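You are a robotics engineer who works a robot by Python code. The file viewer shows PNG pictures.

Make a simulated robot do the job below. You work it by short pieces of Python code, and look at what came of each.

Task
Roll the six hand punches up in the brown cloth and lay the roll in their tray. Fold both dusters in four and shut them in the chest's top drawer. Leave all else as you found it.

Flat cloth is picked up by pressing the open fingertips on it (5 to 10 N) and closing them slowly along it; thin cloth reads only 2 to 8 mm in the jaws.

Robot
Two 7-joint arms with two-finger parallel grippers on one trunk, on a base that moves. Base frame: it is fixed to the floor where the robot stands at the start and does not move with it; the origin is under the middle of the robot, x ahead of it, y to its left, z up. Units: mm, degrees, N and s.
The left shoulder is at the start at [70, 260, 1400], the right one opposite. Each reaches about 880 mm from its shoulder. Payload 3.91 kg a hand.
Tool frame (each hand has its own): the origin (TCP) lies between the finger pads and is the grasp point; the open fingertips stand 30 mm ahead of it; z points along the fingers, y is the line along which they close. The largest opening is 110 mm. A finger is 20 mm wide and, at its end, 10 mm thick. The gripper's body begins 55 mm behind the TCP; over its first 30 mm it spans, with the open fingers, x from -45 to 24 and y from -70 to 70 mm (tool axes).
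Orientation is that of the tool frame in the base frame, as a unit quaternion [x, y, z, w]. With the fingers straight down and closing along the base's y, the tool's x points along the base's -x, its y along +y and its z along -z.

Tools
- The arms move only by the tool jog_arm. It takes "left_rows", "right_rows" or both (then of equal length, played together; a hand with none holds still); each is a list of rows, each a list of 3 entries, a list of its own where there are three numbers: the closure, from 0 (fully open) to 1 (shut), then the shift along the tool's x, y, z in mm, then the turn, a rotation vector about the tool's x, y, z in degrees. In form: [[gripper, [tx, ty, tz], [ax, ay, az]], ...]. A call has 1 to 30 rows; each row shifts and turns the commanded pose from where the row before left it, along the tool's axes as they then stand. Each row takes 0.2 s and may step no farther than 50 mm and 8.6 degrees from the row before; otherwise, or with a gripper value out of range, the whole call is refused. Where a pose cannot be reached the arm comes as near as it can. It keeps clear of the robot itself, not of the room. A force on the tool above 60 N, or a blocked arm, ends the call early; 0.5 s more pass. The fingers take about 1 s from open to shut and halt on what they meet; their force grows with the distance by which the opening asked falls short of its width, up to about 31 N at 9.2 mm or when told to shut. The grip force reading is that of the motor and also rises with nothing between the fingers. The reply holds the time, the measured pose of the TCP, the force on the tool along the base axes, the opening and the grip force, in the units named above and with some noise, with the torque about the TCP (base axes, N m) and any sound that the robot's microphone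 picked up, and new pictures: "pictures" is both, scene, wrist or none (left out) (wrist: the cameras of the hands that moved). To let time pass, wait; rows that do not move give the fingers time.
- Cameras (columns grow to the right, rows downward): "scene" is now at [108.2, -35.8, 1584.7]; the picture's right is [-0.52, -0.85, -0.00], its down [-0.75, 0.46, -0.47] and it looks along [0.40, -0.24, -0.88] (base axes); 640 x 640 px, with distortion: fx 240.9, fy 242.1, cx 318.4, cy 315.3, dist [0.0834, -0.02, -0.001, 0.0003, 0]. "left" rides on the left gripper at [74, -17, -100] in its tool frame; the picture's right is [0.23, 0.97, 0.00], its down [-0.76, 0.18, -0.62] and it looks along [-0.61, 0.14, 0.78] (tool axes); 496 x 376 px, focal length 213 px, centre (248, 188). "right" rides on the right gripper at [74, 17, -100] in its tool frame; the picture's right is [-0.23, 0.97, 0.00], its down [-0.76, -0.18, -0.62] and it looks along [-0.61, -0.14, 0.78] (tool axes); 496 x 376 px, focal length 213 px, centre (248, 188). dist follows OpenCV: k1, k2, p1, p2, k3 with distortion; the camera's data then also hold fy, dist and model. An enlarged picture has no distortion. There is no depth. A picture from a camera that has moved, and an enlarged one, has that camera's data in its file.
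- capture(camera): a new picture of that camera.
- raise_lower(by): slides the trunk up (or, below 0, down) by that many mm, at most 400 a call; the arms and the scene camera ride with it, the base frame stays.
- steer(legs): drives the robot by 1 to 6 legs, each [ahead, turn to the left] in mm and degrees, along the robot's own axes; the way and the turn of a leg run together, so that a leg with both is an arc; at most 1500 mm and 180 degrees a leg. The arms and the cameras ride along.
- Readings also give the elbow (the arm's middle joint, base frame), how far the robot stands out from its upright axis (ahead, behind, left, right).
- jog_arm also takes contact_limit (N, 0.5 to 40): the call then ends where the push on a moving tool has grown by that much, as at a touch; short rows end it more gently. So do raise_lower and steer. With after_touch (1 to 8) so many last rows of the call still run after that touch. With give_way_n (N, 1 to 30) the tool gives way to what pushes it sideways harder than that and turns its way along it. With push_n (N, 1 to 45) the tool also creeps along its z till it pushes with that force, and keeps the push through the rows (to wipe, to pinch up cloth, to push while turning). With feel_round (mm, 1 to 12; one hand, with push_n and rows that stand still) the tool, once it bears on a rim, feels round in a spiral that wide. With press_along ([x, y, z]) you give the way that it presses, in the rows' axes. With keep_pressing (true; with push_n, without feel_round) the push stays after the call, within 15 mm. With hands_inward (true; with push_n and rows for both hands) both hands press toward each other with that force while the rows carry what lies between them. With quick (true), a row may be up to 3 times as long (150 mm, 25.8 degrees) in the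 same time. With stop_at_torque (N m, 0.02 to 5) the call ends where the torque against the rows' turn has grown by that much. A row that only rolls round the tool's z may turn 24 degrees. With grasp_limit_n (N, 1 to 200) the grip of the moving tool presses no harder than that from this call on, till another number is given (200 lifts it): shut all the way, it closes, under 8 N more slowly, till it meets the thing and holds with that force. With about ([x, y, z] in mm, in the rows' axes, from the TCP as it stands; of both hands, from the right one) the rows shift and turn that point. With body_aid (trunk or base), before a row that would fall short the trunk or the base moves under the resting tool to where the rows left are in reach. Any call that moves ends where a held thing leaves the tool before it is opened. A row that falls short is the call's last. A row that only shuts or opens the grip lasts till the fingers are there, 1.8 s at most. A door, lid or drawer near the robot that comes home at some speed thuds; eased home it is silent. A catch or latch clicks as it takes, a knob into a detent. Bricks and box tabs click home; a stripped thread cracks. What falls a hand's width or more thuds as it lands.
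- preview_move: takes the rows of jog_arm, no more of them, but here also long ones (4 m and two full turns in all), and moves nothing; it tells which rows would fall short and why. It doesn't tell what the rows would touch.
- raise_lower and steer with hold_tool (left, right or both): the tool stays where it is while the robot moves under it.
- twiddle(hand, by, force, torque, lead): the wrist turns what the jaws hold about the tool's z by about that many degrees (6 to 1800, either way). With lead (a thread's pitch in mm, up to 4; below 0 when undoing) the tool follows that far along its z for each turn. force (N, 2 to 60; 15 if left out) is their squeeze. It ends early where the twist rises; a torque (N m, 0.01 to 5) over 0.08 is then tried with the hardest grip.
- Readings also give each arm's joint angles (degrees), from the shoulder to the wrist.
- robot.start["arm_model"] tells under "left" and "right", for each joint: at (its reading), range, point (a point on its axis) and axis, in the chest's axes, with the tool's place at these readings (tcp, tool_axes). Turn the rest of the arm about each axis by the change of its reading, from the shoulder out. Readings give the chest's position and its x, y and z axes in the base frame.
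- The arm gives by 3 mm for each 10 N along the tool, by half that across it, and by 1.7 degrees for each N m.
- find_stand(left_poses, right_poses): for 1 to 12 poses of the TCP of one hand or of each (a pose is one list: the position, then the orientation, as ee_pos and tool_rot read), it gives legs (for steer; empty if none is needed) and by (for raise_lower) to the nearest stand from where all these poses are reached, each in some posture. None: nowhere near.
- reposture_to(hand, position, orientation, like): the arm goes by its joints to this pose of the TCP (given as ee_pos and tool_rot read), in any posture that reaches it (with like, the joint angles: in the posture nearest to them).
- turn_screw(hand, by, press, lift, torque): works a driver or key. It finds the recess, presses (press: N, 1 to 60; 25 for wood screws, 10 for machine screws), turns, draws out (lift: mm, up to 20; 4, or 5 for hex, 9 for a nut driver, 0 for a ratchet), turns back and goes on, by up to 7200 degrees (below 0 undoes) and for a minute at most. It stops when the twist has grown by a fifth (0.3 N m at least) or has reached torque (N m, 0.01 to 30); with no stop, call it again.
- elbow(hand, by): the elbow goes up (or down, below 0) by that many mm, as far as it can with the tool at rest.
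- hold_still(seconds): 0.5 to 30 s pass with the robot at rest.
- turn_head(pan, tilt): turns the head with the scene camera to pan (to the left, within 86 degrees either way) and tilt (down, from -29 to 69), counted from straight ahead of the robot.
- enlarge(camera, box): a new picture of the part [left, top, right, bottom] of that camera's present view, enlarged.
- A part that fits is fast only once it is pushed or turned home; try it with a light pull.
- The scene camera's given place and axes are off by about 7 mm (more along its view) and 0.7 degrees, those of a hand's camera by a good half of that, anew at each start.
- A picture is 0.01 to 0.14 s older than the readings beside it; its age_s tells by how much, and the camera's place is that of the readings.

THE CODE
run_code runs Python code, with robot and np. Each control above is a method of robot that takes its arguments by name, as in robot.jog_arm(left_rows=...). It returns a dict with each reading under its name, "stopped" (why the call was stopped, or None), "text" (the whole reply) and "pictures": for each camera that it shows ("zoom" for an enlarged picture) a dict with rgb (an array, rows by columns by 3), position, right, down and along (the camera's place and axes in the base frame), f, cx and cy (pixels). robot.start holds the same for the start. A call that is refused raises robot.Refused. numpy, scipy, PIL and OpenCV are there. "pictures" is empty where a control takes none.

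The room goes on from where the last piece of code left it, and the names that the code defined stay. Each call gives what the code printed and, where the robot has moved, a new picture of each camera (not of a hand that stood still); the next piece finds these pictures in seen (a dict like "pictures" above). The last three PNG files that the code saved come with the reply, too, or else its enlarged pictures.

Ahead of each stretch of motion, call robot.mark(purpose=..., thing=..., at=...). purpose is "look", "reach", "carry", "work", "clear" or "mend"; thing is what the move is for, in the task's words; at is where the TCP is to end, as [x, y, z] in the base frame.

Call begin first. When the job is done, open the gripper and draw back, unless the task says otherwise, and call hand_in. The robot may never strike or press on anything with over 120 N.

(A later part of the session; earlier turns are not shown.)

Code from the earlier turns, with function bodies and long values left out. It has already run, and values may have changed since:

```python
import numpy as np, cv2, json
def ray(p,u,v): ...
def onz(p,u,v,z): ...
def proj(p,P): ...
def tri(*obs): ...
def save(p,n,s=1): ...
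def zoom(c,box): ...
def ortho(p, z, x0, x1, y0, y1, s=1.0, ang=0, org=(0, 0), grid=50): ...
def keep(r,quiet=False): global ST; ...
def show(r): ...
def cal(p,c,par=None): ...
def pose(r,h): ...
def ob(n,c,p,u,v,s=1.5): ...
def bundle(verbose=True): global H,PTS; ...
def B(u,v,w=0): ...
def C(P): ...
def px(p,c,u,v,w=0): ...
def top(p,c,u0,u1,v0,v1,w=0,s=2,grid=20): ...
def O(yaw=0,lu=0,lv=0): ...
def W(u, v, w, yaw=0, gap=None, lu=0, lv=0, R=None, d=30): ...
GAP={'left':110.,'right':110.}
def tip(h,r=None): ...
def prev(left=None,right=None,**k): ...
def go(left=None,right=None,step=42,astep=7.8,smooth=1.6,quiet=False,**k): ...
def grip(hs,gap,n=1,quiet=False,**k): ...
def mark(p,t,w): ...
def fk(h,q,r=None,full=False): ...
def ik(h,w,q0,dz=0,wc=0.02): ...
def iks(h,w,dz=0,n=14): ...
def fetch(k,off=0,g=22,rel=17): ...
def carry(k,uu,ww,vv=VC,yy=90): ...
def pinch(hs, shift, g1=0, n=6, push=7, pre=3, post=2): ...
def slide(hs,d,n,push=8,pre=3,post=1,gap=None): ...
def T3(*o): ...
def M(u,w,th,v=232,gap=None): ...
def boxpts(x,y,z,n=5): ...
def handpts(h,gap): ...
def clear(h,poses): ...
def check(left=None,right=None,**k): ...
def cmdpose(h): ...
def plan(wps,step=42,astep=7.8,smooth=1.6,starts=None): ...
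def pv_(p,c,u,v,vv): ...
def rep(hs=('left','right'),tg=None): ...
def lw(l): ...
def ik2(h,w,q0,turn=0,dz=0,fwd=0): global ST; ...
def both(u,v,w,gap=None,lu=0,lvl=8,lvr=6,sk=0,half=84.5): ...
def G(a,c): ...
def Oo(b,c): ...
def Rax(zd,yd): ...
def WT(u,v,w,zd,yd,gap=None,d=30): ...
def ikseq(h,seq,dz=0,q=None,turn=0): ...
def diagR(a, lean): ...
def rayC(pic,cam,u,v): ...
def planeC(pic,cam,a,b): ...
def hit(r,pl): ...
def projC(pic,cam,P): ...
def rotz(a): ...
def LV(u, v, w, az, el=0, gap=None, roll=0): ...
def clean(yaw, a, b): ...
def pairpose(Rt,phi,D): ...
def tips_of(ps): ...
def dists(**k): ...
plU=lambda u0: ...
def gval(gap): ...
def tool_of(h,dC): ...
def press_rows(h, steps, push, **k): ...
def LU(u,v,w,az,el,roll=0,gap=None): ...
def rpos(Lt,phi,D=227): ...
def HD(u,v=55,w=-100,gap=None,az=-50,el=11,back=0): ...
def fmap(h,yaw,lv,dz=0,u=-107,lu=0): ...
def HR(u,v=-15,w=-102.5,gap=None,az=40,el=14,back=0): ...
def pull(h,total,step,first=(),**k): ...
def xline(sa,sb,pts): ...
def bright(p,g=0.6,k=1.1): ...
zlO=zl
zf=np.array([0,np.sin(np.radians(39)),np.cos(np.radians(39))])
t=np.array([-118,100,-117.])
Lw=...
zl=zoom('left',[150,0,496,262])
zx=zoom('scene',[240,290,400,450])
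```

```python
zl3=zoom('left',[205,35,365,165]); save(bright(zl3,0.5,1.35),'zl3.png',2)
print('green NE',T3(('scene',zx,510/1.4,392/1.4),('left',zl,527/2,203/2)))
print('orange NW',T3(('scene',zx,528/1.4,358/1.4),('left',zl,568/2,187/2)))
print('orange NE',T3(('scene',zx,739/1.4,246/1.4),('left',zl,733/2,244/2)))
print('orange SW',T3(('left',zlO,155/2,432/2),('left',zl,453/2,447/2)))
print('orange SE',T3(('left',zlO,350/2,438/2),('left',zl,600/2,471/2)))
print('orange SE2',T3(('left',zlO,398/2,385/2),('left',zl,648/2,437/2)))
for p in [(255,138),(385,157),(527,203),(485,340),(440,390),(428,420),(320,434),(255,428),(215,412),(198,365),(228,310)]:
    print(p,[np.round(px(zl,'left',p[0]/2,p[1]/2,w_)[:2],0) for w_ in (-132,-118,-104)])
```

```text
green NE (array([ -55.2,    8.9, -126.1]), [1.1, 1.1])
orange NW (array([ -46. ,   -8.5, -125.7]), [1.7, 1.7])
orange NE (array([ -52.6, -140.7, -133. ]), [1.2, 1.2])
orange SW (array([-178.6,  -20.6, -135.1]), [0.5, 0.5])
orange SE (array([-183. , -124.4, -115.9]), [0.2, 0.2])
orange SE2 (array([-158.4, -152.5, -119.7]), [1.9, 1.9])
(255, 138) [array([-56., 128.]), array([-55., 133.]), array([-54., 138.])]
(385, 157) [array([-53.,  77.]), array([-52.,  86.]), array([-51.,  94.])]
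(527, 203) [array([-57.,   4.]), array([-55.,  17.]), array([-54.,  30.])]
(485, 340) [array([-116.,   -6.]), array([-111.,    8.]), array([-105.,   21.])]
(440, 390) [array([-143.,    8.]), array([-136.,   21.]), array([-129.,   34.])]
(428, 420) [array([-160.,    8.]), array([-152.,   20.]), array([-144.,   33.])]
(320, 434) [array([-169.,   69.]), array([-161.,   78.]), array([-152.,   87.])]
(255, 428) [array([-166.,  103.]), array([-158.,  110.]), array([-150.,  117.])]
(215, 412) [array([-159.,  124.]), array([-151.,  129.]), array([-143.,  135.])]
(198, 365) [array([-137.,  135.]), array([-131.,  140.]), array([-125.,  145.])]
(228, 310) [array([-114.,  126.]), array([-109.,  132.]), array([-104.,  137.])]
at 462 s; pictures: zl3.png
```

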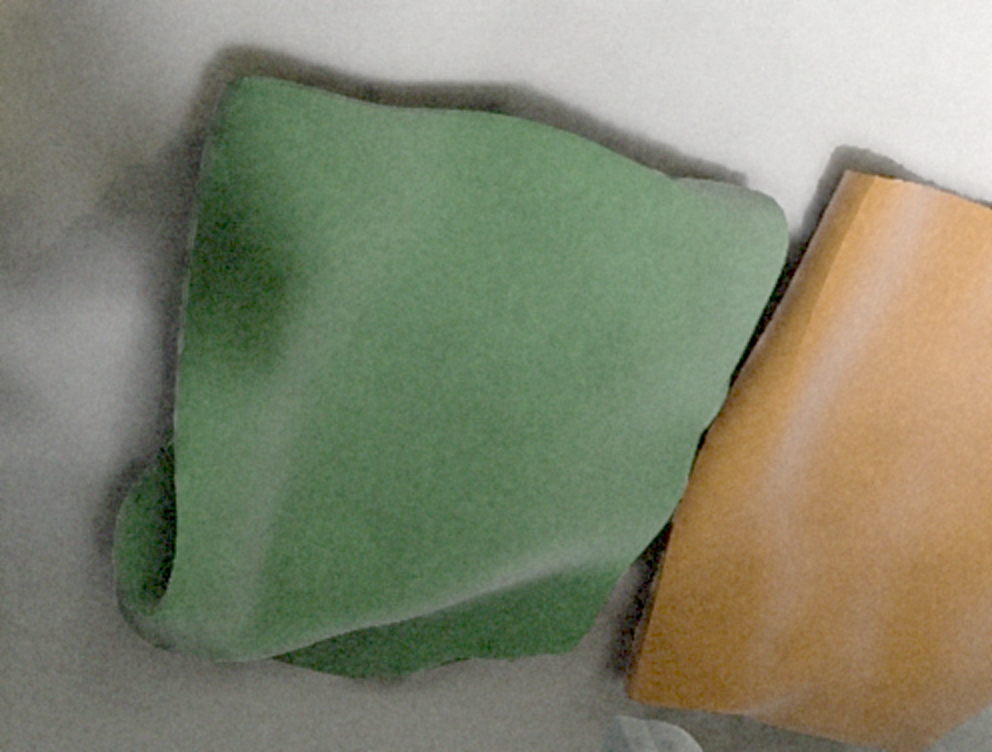

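```python
Lw=[W(-112,150,-35,-135,lv=-18,gap=45),W(-118,142,-72,-95,lv=-13,gap=30)]
check(left=Lw+[W(-118,138,-130,-95,lv=-12,gap=30),W(-90,138,-130,-95,lv=-12,gap=80)])
for p in [(115,540),(165,450),(150,630),(175,500),(172,590),(240,660)]:
    print(p,[np.round(px(zl3,'left',p[0]/2,p[1]/2,w_)[:2],0) for w_ in (-132,-120,-108)])
```

```text
left near: {('body', 'dfront'): (26, 14), ('fin', 'dfloor'): (3, 15), ('cam', 'dL'): (14, 16), ('body', 'top'): (20, 16)}
16 rows: every row is in reach
(115, 540) [array([-139.,  135.]), array([-133.,  139.]), array([-128.,  143.])]
(165, 450) [array([-119.,  127.]), array([-115.,  132.]), array([-110.,  137.])]
(150, 630) [array([-159.,  124.]), array([-152.,  128.]), array([-146.,  133.])]
(175, 500) [array([-129.,  123.]), array([-124.,  128.]), array([-119.,  133.])]
(172, 590) [array([-149.,  120.]), array([-143.,  125.]), array([-137.,  130.])]
(240, 660) [array([-166.,  101.]), array([-159.,  107.]), array([-152.,  113.])]
at 462 s; pictures: scene
```

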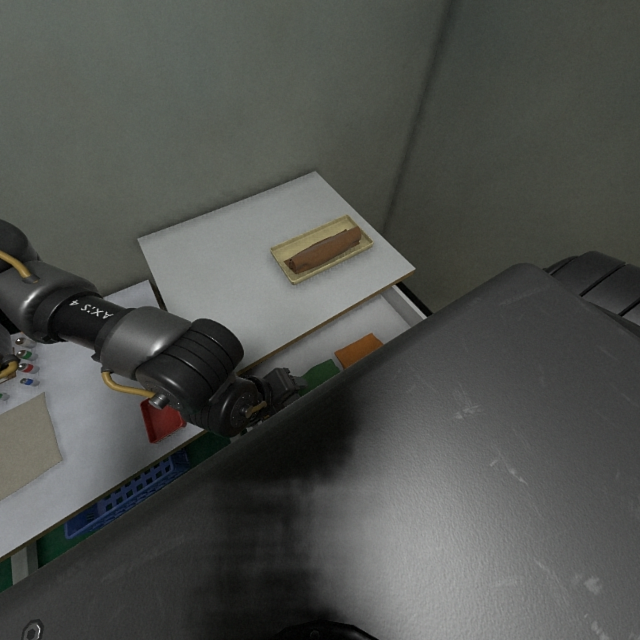

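```python
mark('mend','green duster',W(-118,138,-130,-95))
go(left=Lw)
zl=zoom('left',[100,20,400,250]); save(bright(zl,0.5,1.3),'zl.png',2)
zx=zoom('scene',[240,290,400,450]); save(bright(zx,0.75,1.1),'zx.png',1.4)
```

```text
t 465.4 stopped: None []
  left tip [-118.2  142.   -72.2]  err [-0.3 -0.1 -0.2] F [0.  0.3 0.2] gap 30.0 gf 0.1 elb [ 84. 312. 286.] q [  82.  -16. -118.  128.  -65.  -32.  134.]
at 465 s; pictures: scene, left, zl.png, zx.png
```

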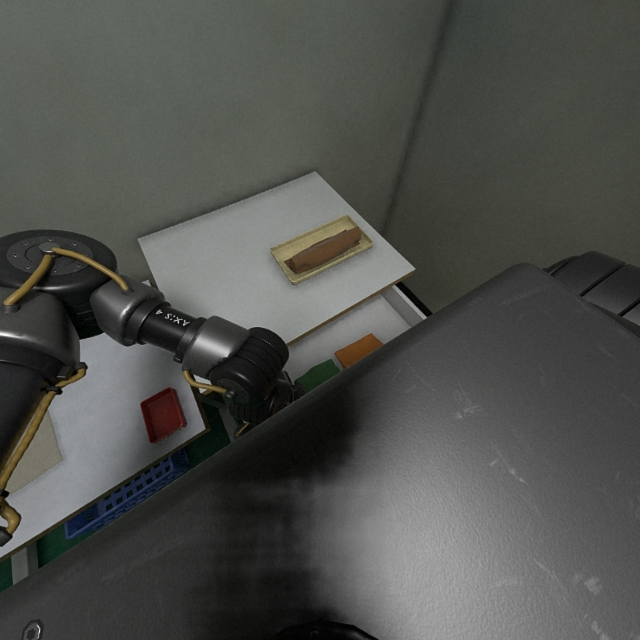

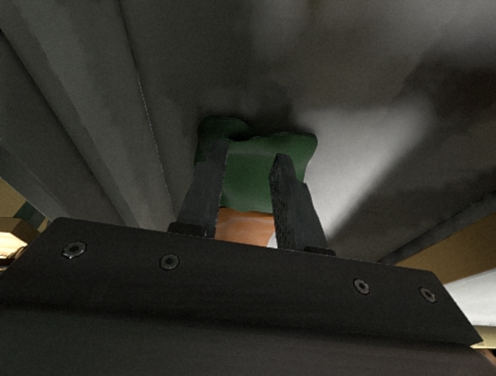

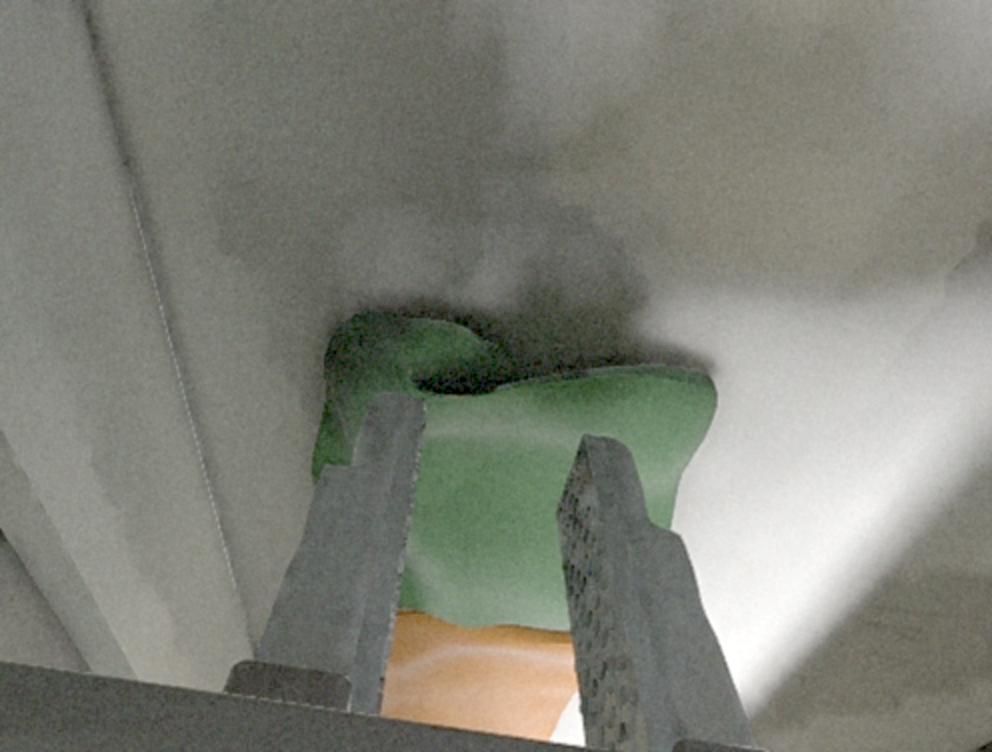

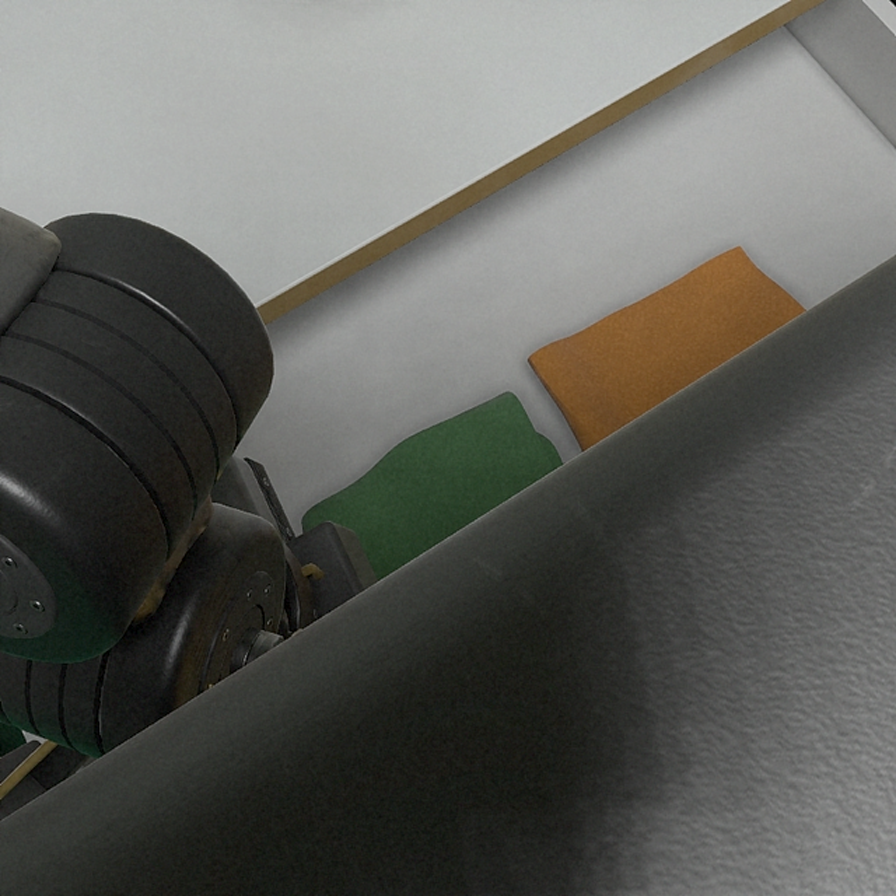

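```python
ims=[zoom('left',[185,100,275,168]) for i in range(5)]
zl4=dict(ims[0]); zl4['rgb']=np.mean([i['rgb'].astype(float) for i in ims],0); save(bright(zl4,0.6,2.3),'zl4.png',2)
for nm,a,b in [('west bulge',(115,540),(420,317)),('curl top',(165,610),(405,385)),('NW',(235,78),(712,378)),('curl S',(140,625),(335,335))]:
    print(nm,T3(('left',zl3,a[0]/2,a[1]/2),('left',zl,b[0]/2,b[1]/2)))
for p in [(335,335),(365,312),(420,317),(470,330),(510,358),(495,385),(450,395),(415,385),(560,378),(640,365),(712,378),(313,470)]:
    print(p,[np.round(px(zl,'left',p[0]/2,p[1]/2,w_)[:2],0) for w_ in (-132,-120,-108)])
```

```text
west bulge (array([-138. ,  134.9, -129.1]), [0.7, 0.7])
curl top (array([-139.2,  132.5, -103.3]), [0.5, 0.5])
NW (array([ -56.2,  128.1, -128.4]), [0.0, 0.0])
curl S (array([-160.5,  123.6, -133.9]), [2.0, 2.0])
(335, 335) [array([-161.,  123.]), array([-159.,  132.]), array([-157.,  140.])]
(365, 312) [array([-153.,  132.]), array([-152.,  139.]), array([-150.,  147.])]
(420, 317) [array([-139.,  132.]), array([-138.,  140.]), array([-137.,  148.])]
(470, 330) [array([-125.,  130.]), array([-125.,  138.]), array([-126.,  146.])]
(510, 358) [array([-113.,  123.]), array([-114.,  132.]), array([-115.,  140.])]
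(495, 385) [array([-116.,  113.]), array([-117.,  123.]), array([-118.,  132.])]
(450, 395) [array([-128.,  108.]), array([-128.,  117.]), array([-128.,  127.])]
(415, 385) [array([-139.,  110.]), array([-138.,  119.]), array([-137.,  129.])]
(560, 378) [array([-97., 119.]), array([-100.,  128.]), array([-102.,  136.])]
(640, 365) [array([-76., 127.]), array([-80., 135.]), array([-84., 143.])]
(712, 378) [array([-55., 126.]), array([-60., 134.]), array([-65., 142.])]
(313, 470) [array([-171.,   69.]), array([-168.,   81.]), array([-165.,   94.])]
at 465 s; pictures: zl4.png
```

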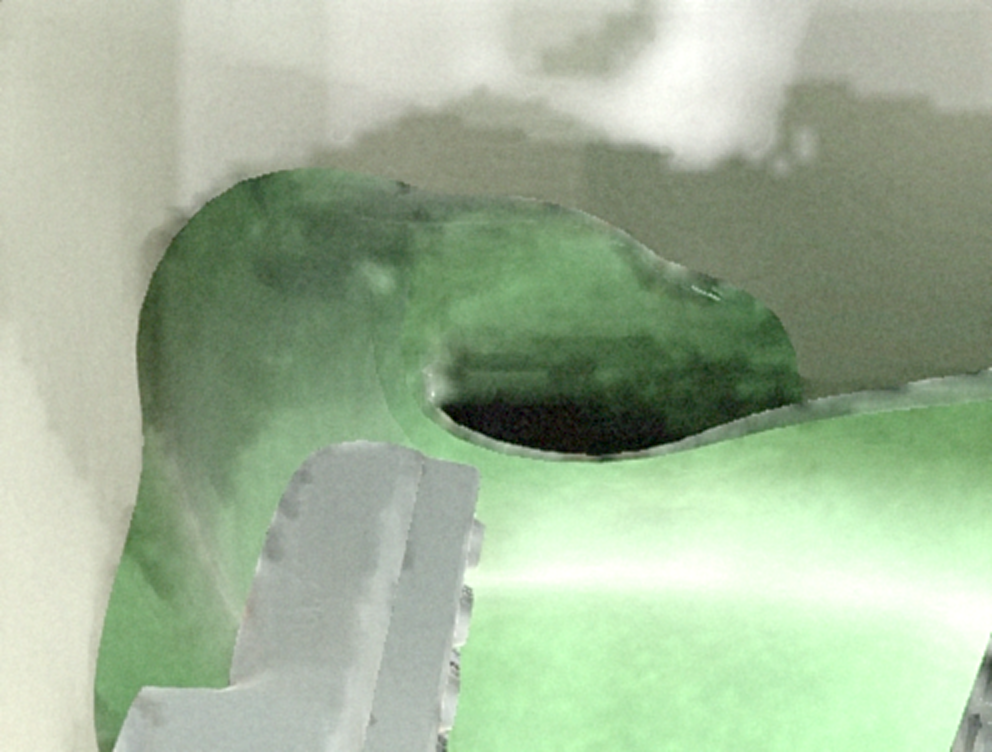

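```python
zf=np.array([0,np.sin(np.radians(33)),np.cos(np.radians(33))]); t=np.array([-126,113,-117.])
Lw=[W(-124,138,-66,-140,lv=-22,gap=32),W(*(t+zf*45),-180,lv=-33,gap=32),W(*t,-180,lv=-33,gap=32)]
L3=[W(-138,108,-95,-180,lv=-33),W(-152,108,-72,-180,lv=-33),W(-130,104,-100,-180,lv=-35),W(-110,100,-119,-180,lv=-37)]
check(left=Lw+L3,step=20)
```

```text
left near: {('body', 'dfront'): (20, 17), ('body', 'dL'): (18, 21), ('fin', 'dfloor'): (1, 21), ('cam', 'top'): (15, 21)}
21 rows: every row is in reach
at 465 s; pictures: scene
```

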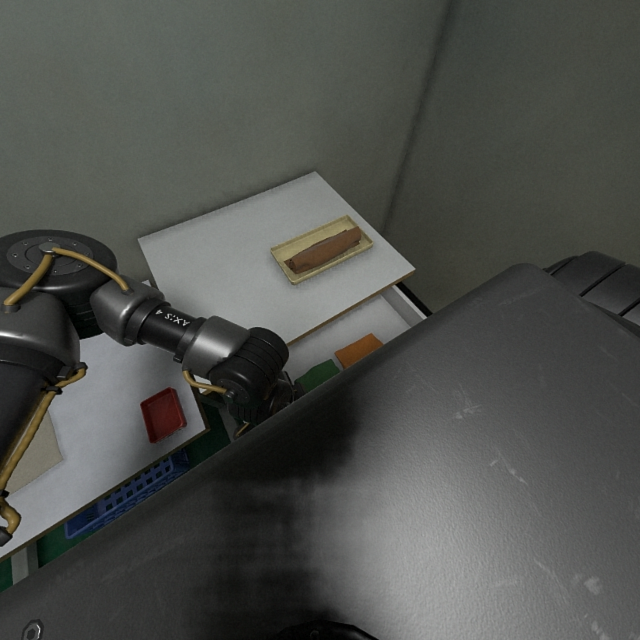

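```python
mark('mend','green duster',Lw[-1])
go(left=Lw,step=16)
def zavg(cam,box,n=4):
    ims=[zoom(cam,box) for i in range(n)]; z=dict(ims[0]); z['rgb']=np.mean([i['rgb'].astype(float) for i in ims],0); return z
zl=zavg('left',[140,20,400,250]); save(bright(zl,0.55,1.6),'zl.png',2)
```

```text
t 469.0 stopped: None []
  left tip [-126.6  112.5 -116.7]  err [-0.5 -0.5  0.3] F [-0.1  0.3  0.1] gap 33.1 gf 0.1 elb [ 41. 469. 125.] q [  55.    8. -111.  124.  -43.  -52.   -2.]
at 469 s; pictures: scene, left, zl.png
```

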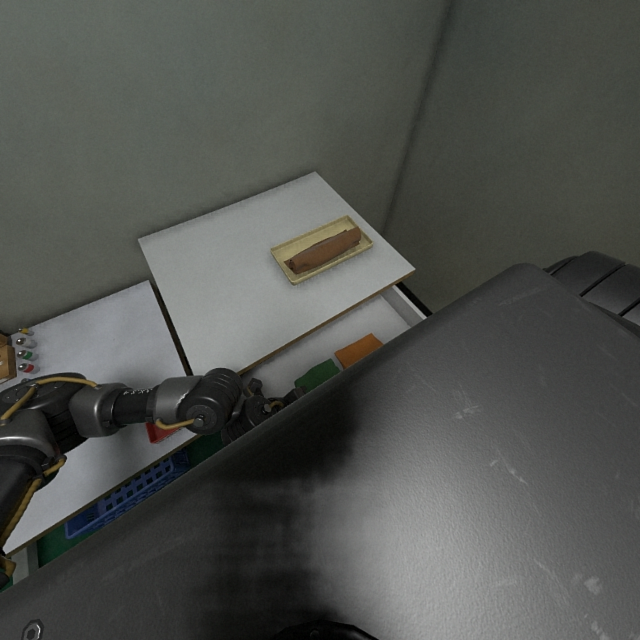

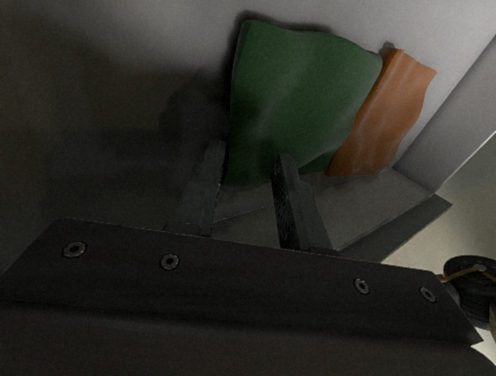

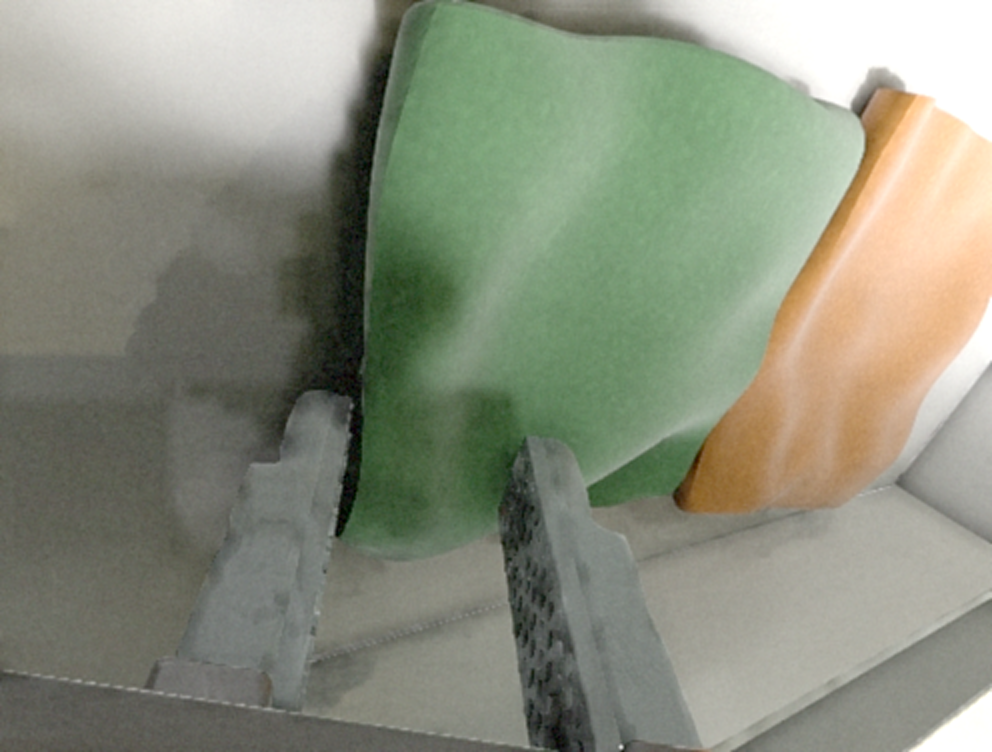

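```python
go(left=[W(-126,110,-118.5,-180,lv=-33,gap=25),W(-126,106,-120,-180,lv=-33,gap=16),W(-126,103,-121,-180,lv=-33,gap=8)],step=4,quiet=True)
grip(['left'],0)
zl=zavg('left',[140,20,400,250],3); save(bright(zl,0.55,1.6),'zl.png',2)
```

```text
t 476.2 stopped: None []
  left tip [-125.8  103.2 -120. ]  F [-0.1  0.4  0.7] gap 8.6 gf 10.7 elb [ 41. 460. 123.] q [  55.    7. -111.  122.  -44.  -51.   -2.]
at 476 s; pictures: scene, left, zl.png
```

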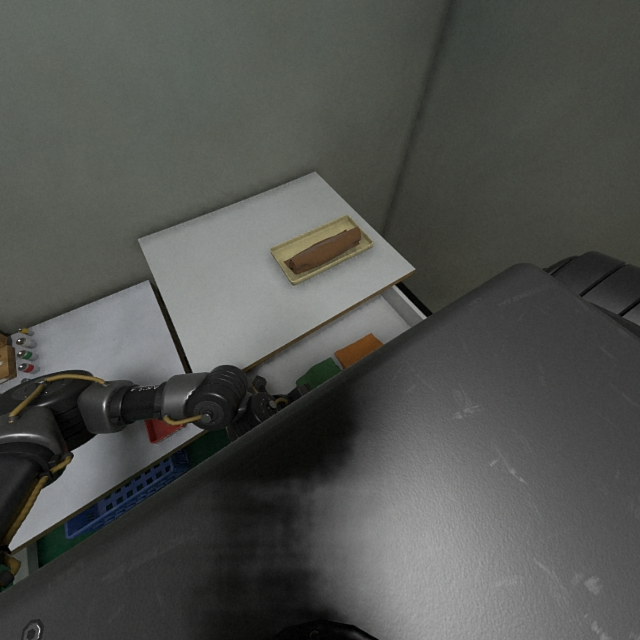

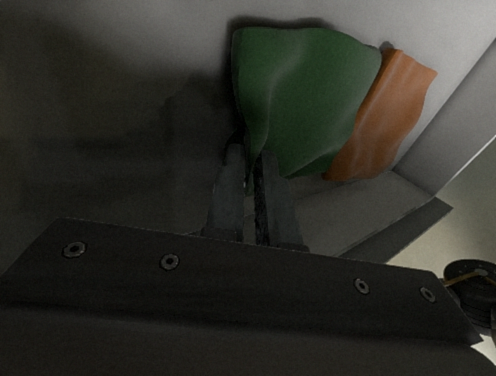

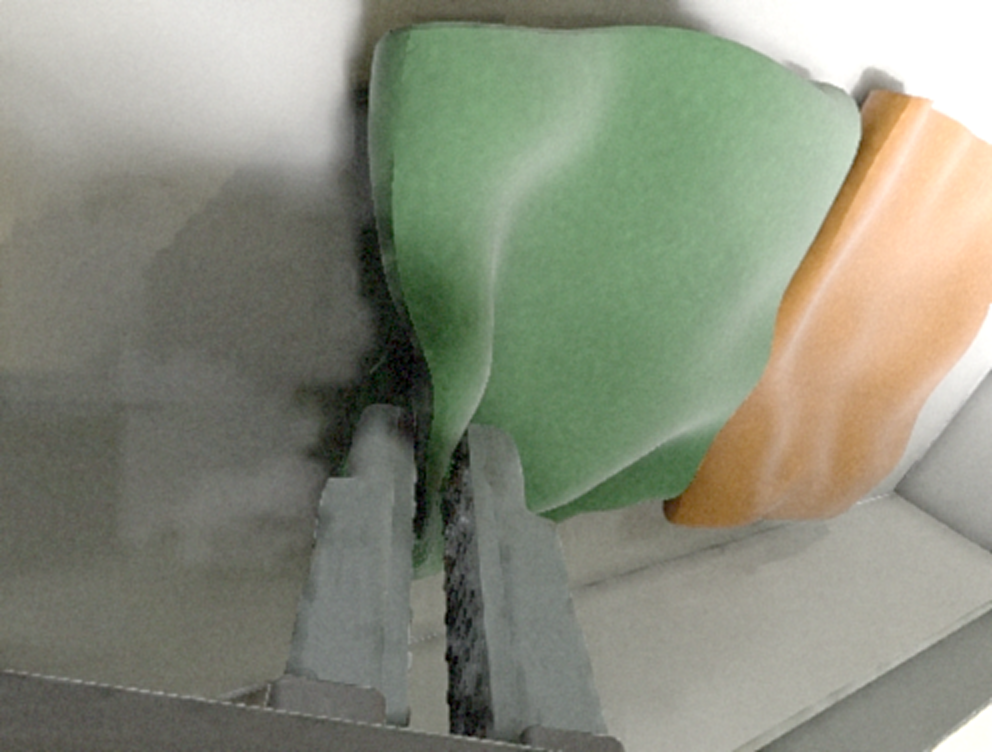

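```python
go(left=[W(-126,103,-117,-180,lv=-33),W(-127,103,-112,-180,lv=-33),W(-134,98,-88,-180,lv=-30),W(-146,92,-64,-180,lv=-26)],step=10)
zl=zavg('left',[120,10,400,250],3); save(bright(zl,0.55,1.6),'zl.png',2)
```

```text
t 478.1 stopped: None []
  left tip [-146.2   91.6  -64.8]  err [-0.3 -0.5 -0.8] F [ 0.1 -0.1  0.1] gap 8.6 gf 10.8 elb [ 71. 328. 214.] q [  70.  -14. -112.  129.  -70.  -46.   44.]
at 478 s; pictures: scene, left, zl.png
```

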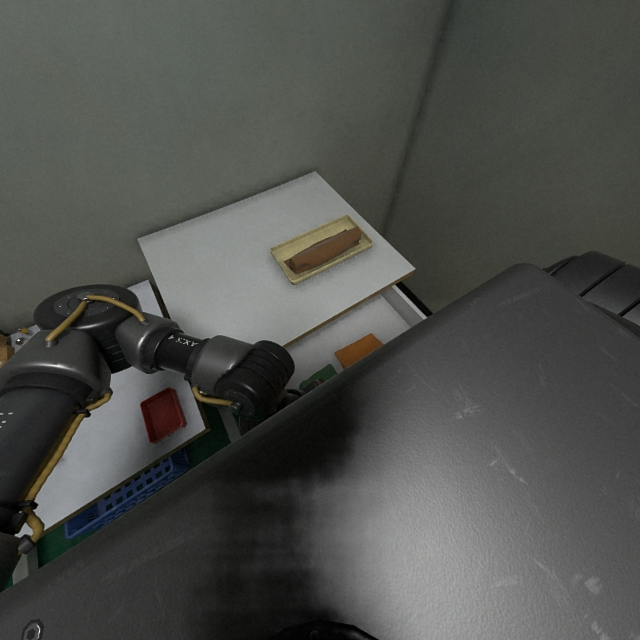

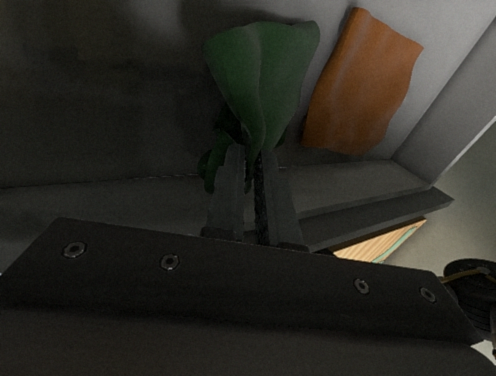

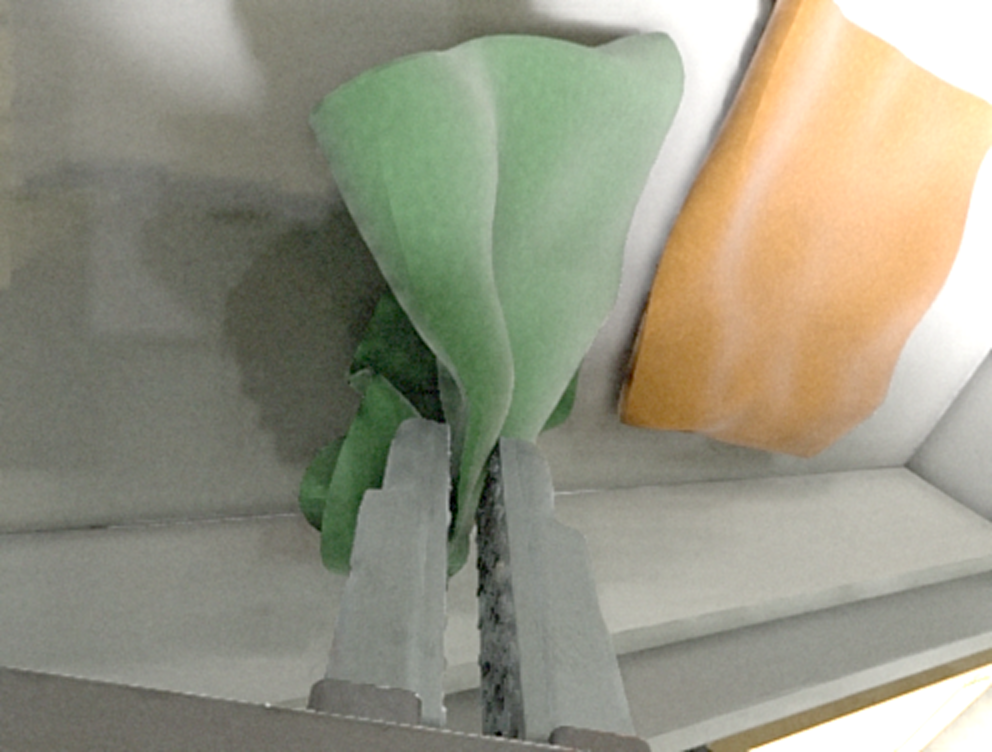

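```python
print(GAP)
Lw=[W(-130,80,-10,-200,lv=-26),W(-118,70,18,-270,lv=-28),W(-108,55,12,-340,lv=-36),W(-104,45,-18,-360,lv=-43)]
L4=[W(-104,62,-48,-360,lv=-44),W(-104,88,-88,-360,lv=-41),W(-104,106,-118,-360,lv=-37)]
check(left=Lw+L4,step=22,astep=7)
```

```text
{'left': np.float64(0.0), 'right': 0}
  left near: {('cam', 'dfront'): (10, 32), ('fin', 'dfloor'): (12, 33), ('body', 'dL'): (14, 33)}
33 rows: left hand would fall short: row 29 (row 29: joint 3, 7 at its end (1 is at the shoulder); short by 13.0 mm and 1.0 degrees; another posture of the arm reaches the last pose; with body_aid the robot looks for a place from which the rows are in reach)
at 478 s; pictures: scene
```

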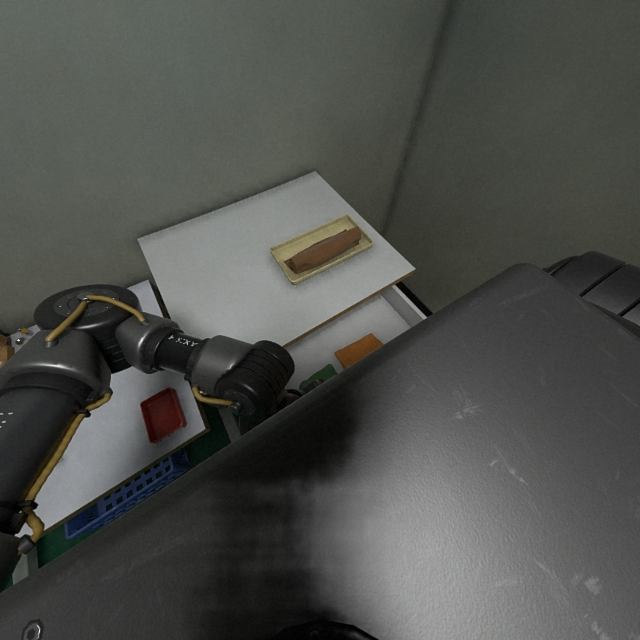

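```python
Lw=[W(-130,80,-10,-200,lv=-26),W(-118,70,18,-270,lv=-28),W(-104,58,14,-330,lv=-33),W(-98,52,0,-358,lv=-38)]
check(left=Lw,step=22,astep=7)
mark('mend','green duster',W(-100,100,-118,-360))
go(left=Lw,step=22,astep=7)
zl=zavg('left',[100,0,400,250],3); save(bright(zl,0.6,1.3),'zl.png',2)
zx=zoom('scene',[240,290,400,450]); save(bright(zx,0.75,1.1),'zx.png',1.4)
zr=zavg('right',[300,0,496,200],2); save(bright(zr,0.7,1.2),'zr.png',2)
```

```text
left near: {}
28 rows: every row is in reach
t 484.2 stopped: None []
  left tip [-97.5  52.7   0.4]  err [0.5 0.9 0.2] F [-0.4  0.   0. ] gap 3.1 gf 31.1 elb [ 93. 394. 231.] q [  73.   -3. -102.  129.  -56.  -44. -153.]
at 486 s; pictures: scene, left, zl.png, zx.png, zr.png
```

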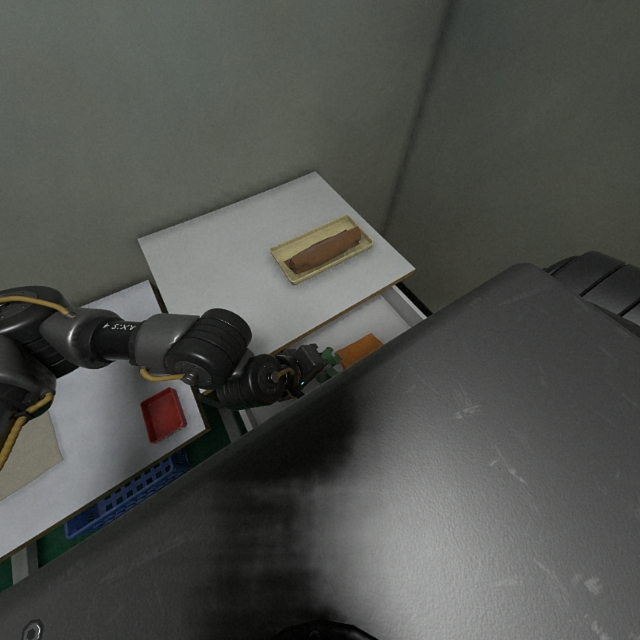

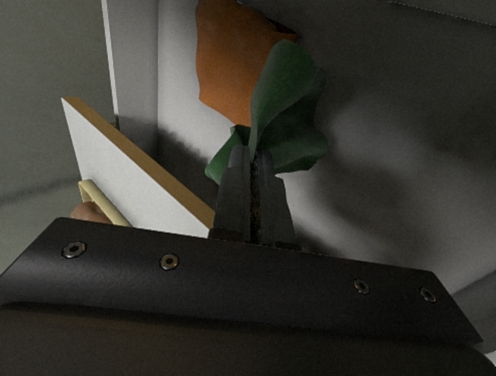

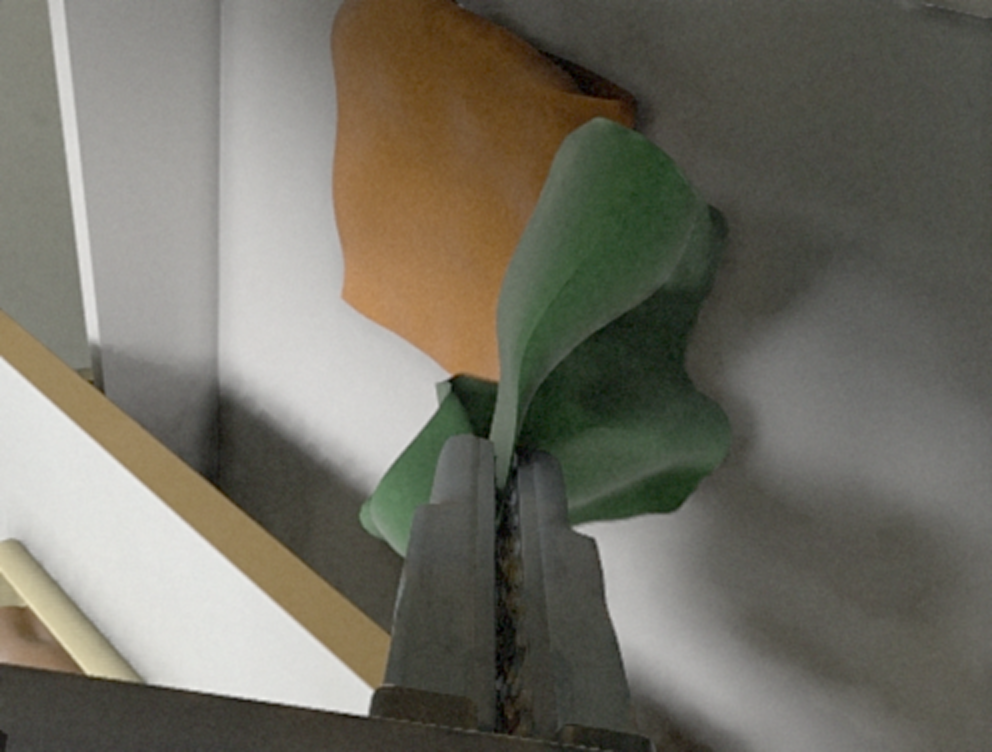

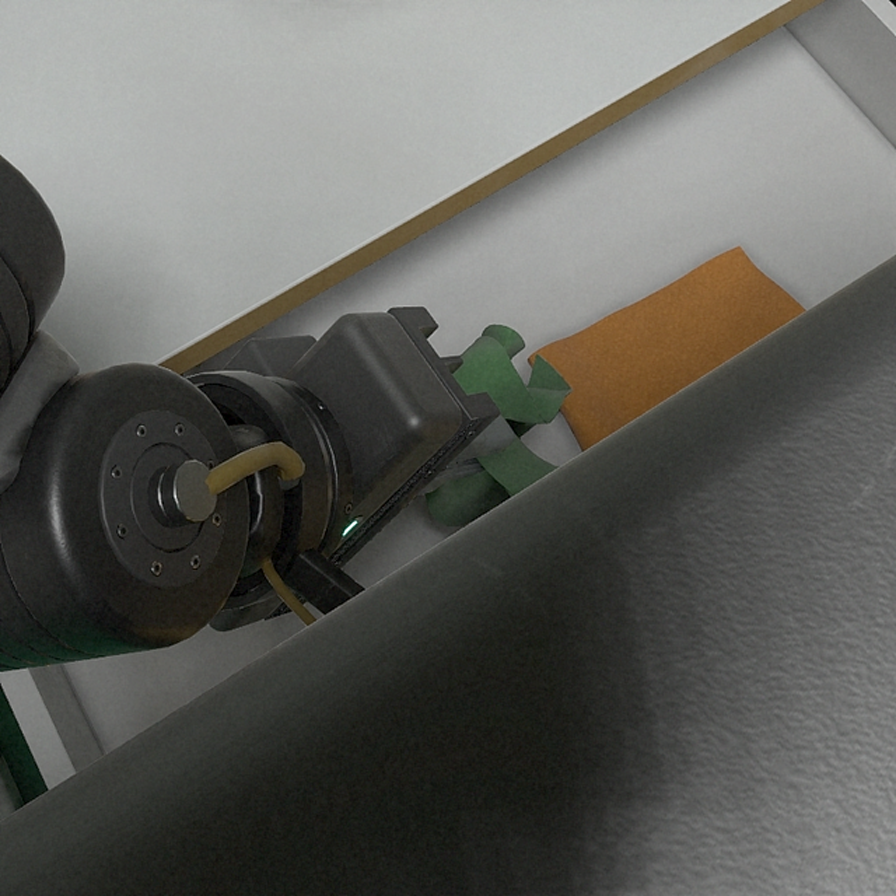

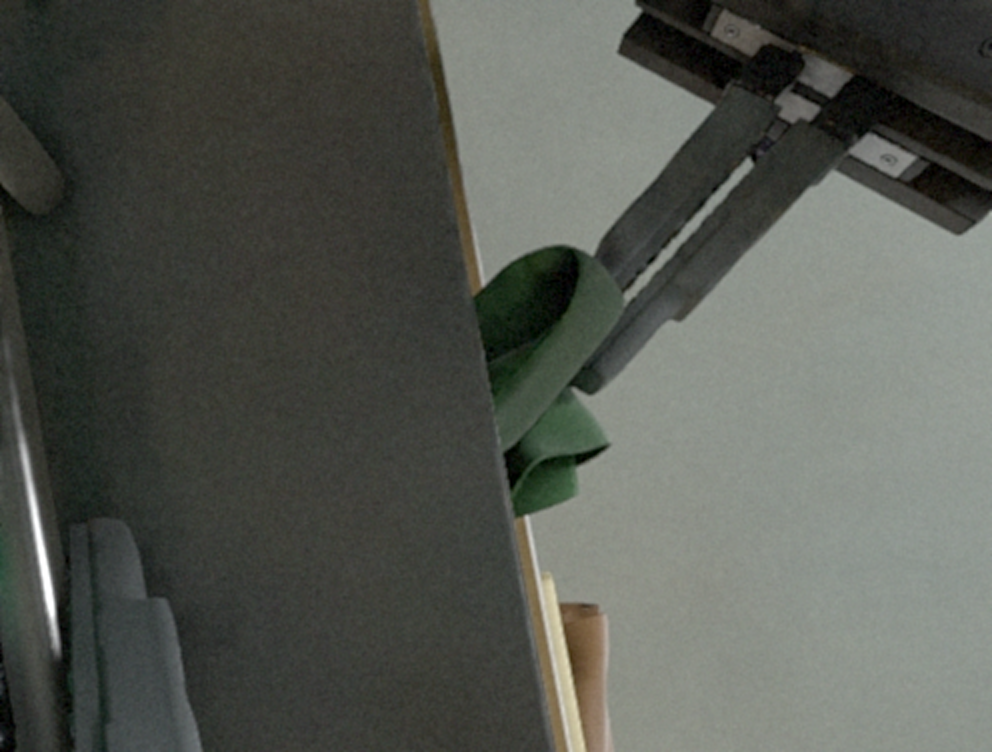

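```python
L4=[W(-68,46,-12,-356,lv=-40),W(-70,56,-36,-356,lv=-40),W(-86,82,-72,-356,lv=-38),W(-98,104,-102,-356,lv=-36),W(-104,116,-119,-356,lv=-34)]
check(left=L4,step=14,astep=6)
```

```text
left near: {('cam', 'dfront'): (10, 14), ('fin', 'dfloor'): (11, 14), ('body', 'dL'): (9, 14)}
14 rows: every row is in reach
at 487 s; pictures: scene
```

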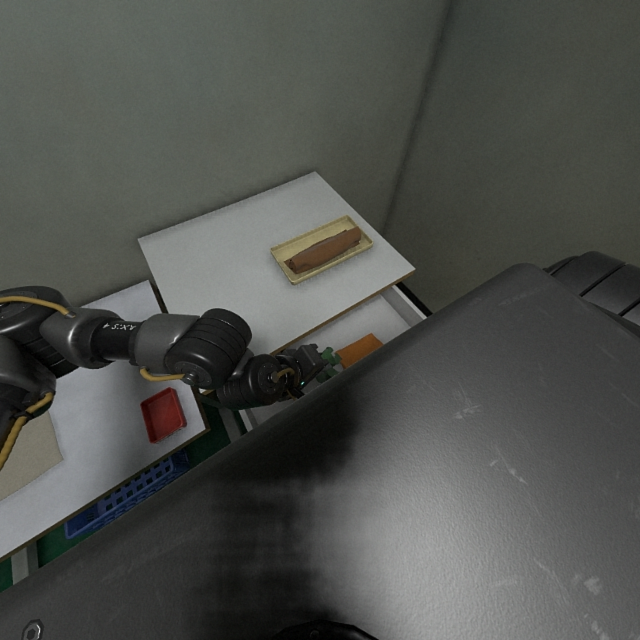

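```python
L4=[W(-72,34,-6,-356,lv=-40),W(-72,42,-20,-356,lv=-40),W(-80,78,-38,-356,lv=-37),W(-92,110,-68,-356,lv=-33),W(-100,128,-100,-356,lv=-29),W(-104,135,-121,-356,lv=-27)]
check(left=L4,step=15,astep=6)
```

```text
left near: {('body', 'dL'): (6, 15), ('fin', 'dfloor'): (10, 15), ('cam', 'dfront'): (12, 15)}
15 rows: every row is in reach
at 487 s; pictures: scene
```

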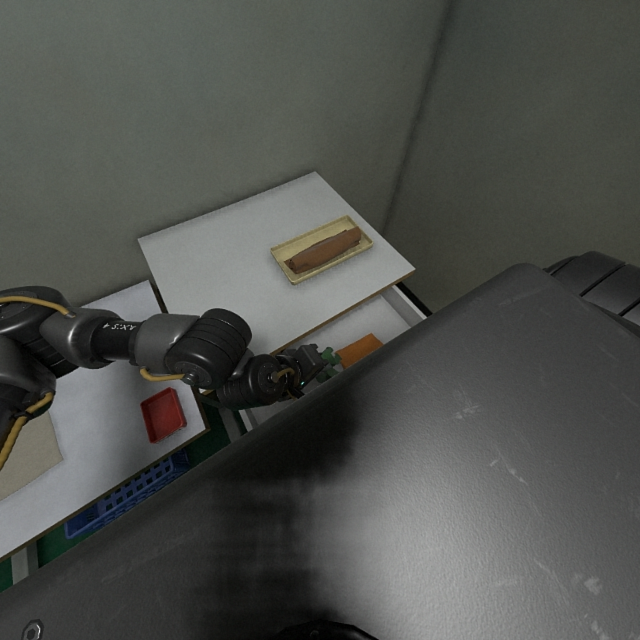

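```python
L4=[W(-72,34,-6,-356,lv=-40),W(-72,42,-20,-356,lv=-40),W(-80,76,-38,-356,lv=-37),W(-92,106,-68,-356,lv=-33),W(-100,123,-100,-356,lv=-29),W(-103,129,-120,-356,lv=-27)]
go(left=L4,step=14,astep=6)
zl=zavg('left',[60,0,400,260],3); save(bright(zl,0.6,1.3),'zl.png',2)
zx=zoom('scene',[250,310,370,430]); save(bright(zx,0.7,1.2),'zx.png',1.4)
```

```text
t 490.1 stopped: None []
  left tip [-102.4  128.9 -118.6]  err [ 0.5 -0.2  1.4] F [0.1 0.3 3. ] gap 3.1 gf 31.4 elb [ 66. 446. 161.] q [  62.    5. -112.  123.  -53.  -47. -166.]
at 490 s; pictures: scene, left, zl.png, zx.png
```

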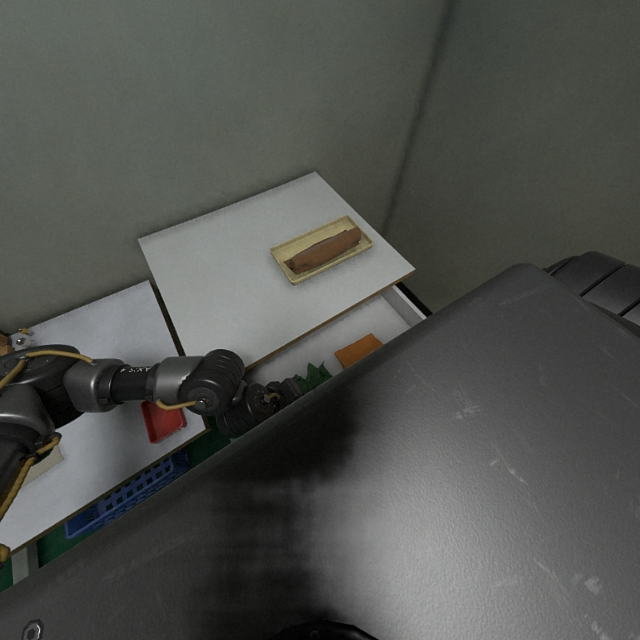

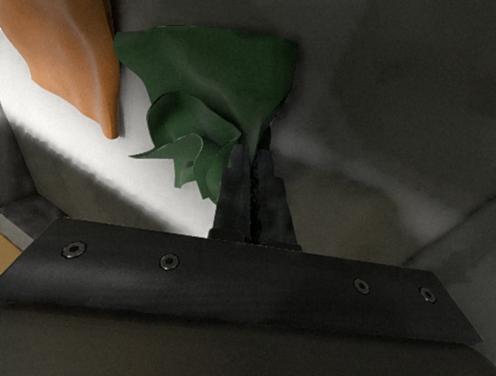

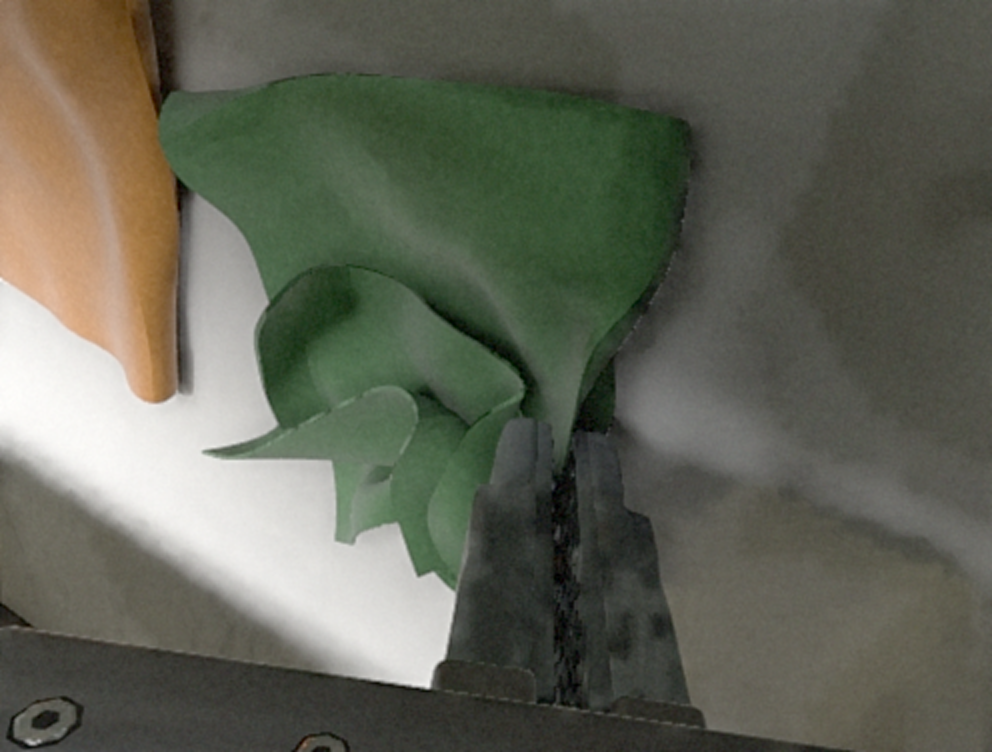

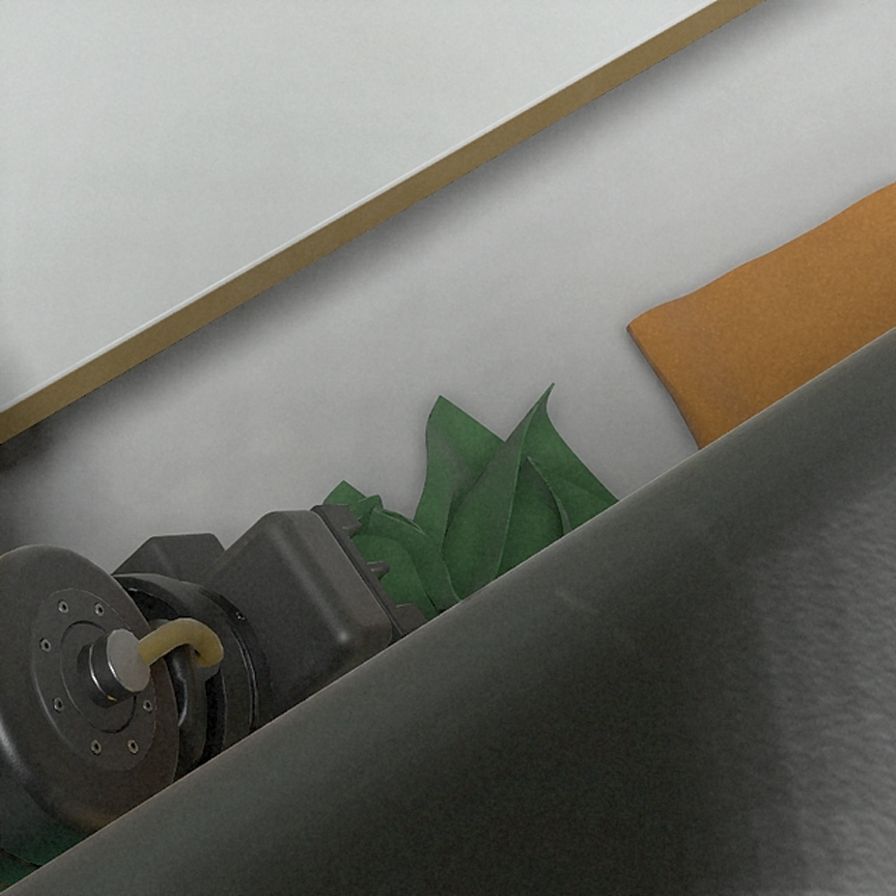

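```python
for nm,a,b in [('c1',(553,383),(205,452)),('c2',(441,396),(337,543)),('c3',(343,481),(417,575))]:
    print(nm,T3(('scene',zx,a[0]/1.4,a[1]/1.4),('left',zl,b[0]/2,b[1]/2)))
pl=planeC(zl,'left',(215/2,452/2),(385/2,388/2))
for p in [(553,383),(525,440),(510,510),(498,570)]:
    P=hit(rayC(zx,'scene',p[0]/1.4,p[1]/1.4),pl); print('edge a',p,P.round(),(projC(zl,'left',P)*2).round())
pl=planeC(zl,'left',(215/2,456/2),(333/2,460/2))
for p in [(553,383),(505,440),(465,495),(442,545)]:
    P=hit(rayC(zx,'scene',p[0]/1.4,p[1]/1.4),pl); print('edge b',p,P.round(),(projC(zl,'left',P)*2).round())
zl5=zavg('left',[115,85,245,205],3); save(bright(zl5,0.6,1.3),'zl5.png',2)
zx5=zavg('scene',[290,352,340,402],3); save(bright(zx5,0.6,1.4),'zx5.png',1.4)
```

```text
c1 (array([ -52.5,   30.1, -108.8]), [0.3, 0.3])
c2 (array([ -28.3,   65.3, -128.2]), [0.4, 0.4])
c3 (array([ -43. ,  107.9, -117. ]), [6.0, 6.0])
edge a (553, 383) [ -51.   29. -115.] [[220. 450.]]
edge a (525, 440) [-77.  58. -58.] [[ 88. 500.]]
edge a (510, 510) [-88.  72. -84.] [[243. 441.]]
edge a (498, 570) [ -98.   83. -112.] [[372. 393.]]
edge b (553, 383) [ -53.   31. -107.] [[200. 456.]]
edge b (505, 440) [ -56.   54. -126.] [[311. 459.]]
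edge b (465, 495) [ -63.   76. -137.] [[394. 462.]]
edge b (442, 545) [ -76.   94. -128.] [[431. 463.]]
at 490 s; pictures: zl5.png, zx5.png
```

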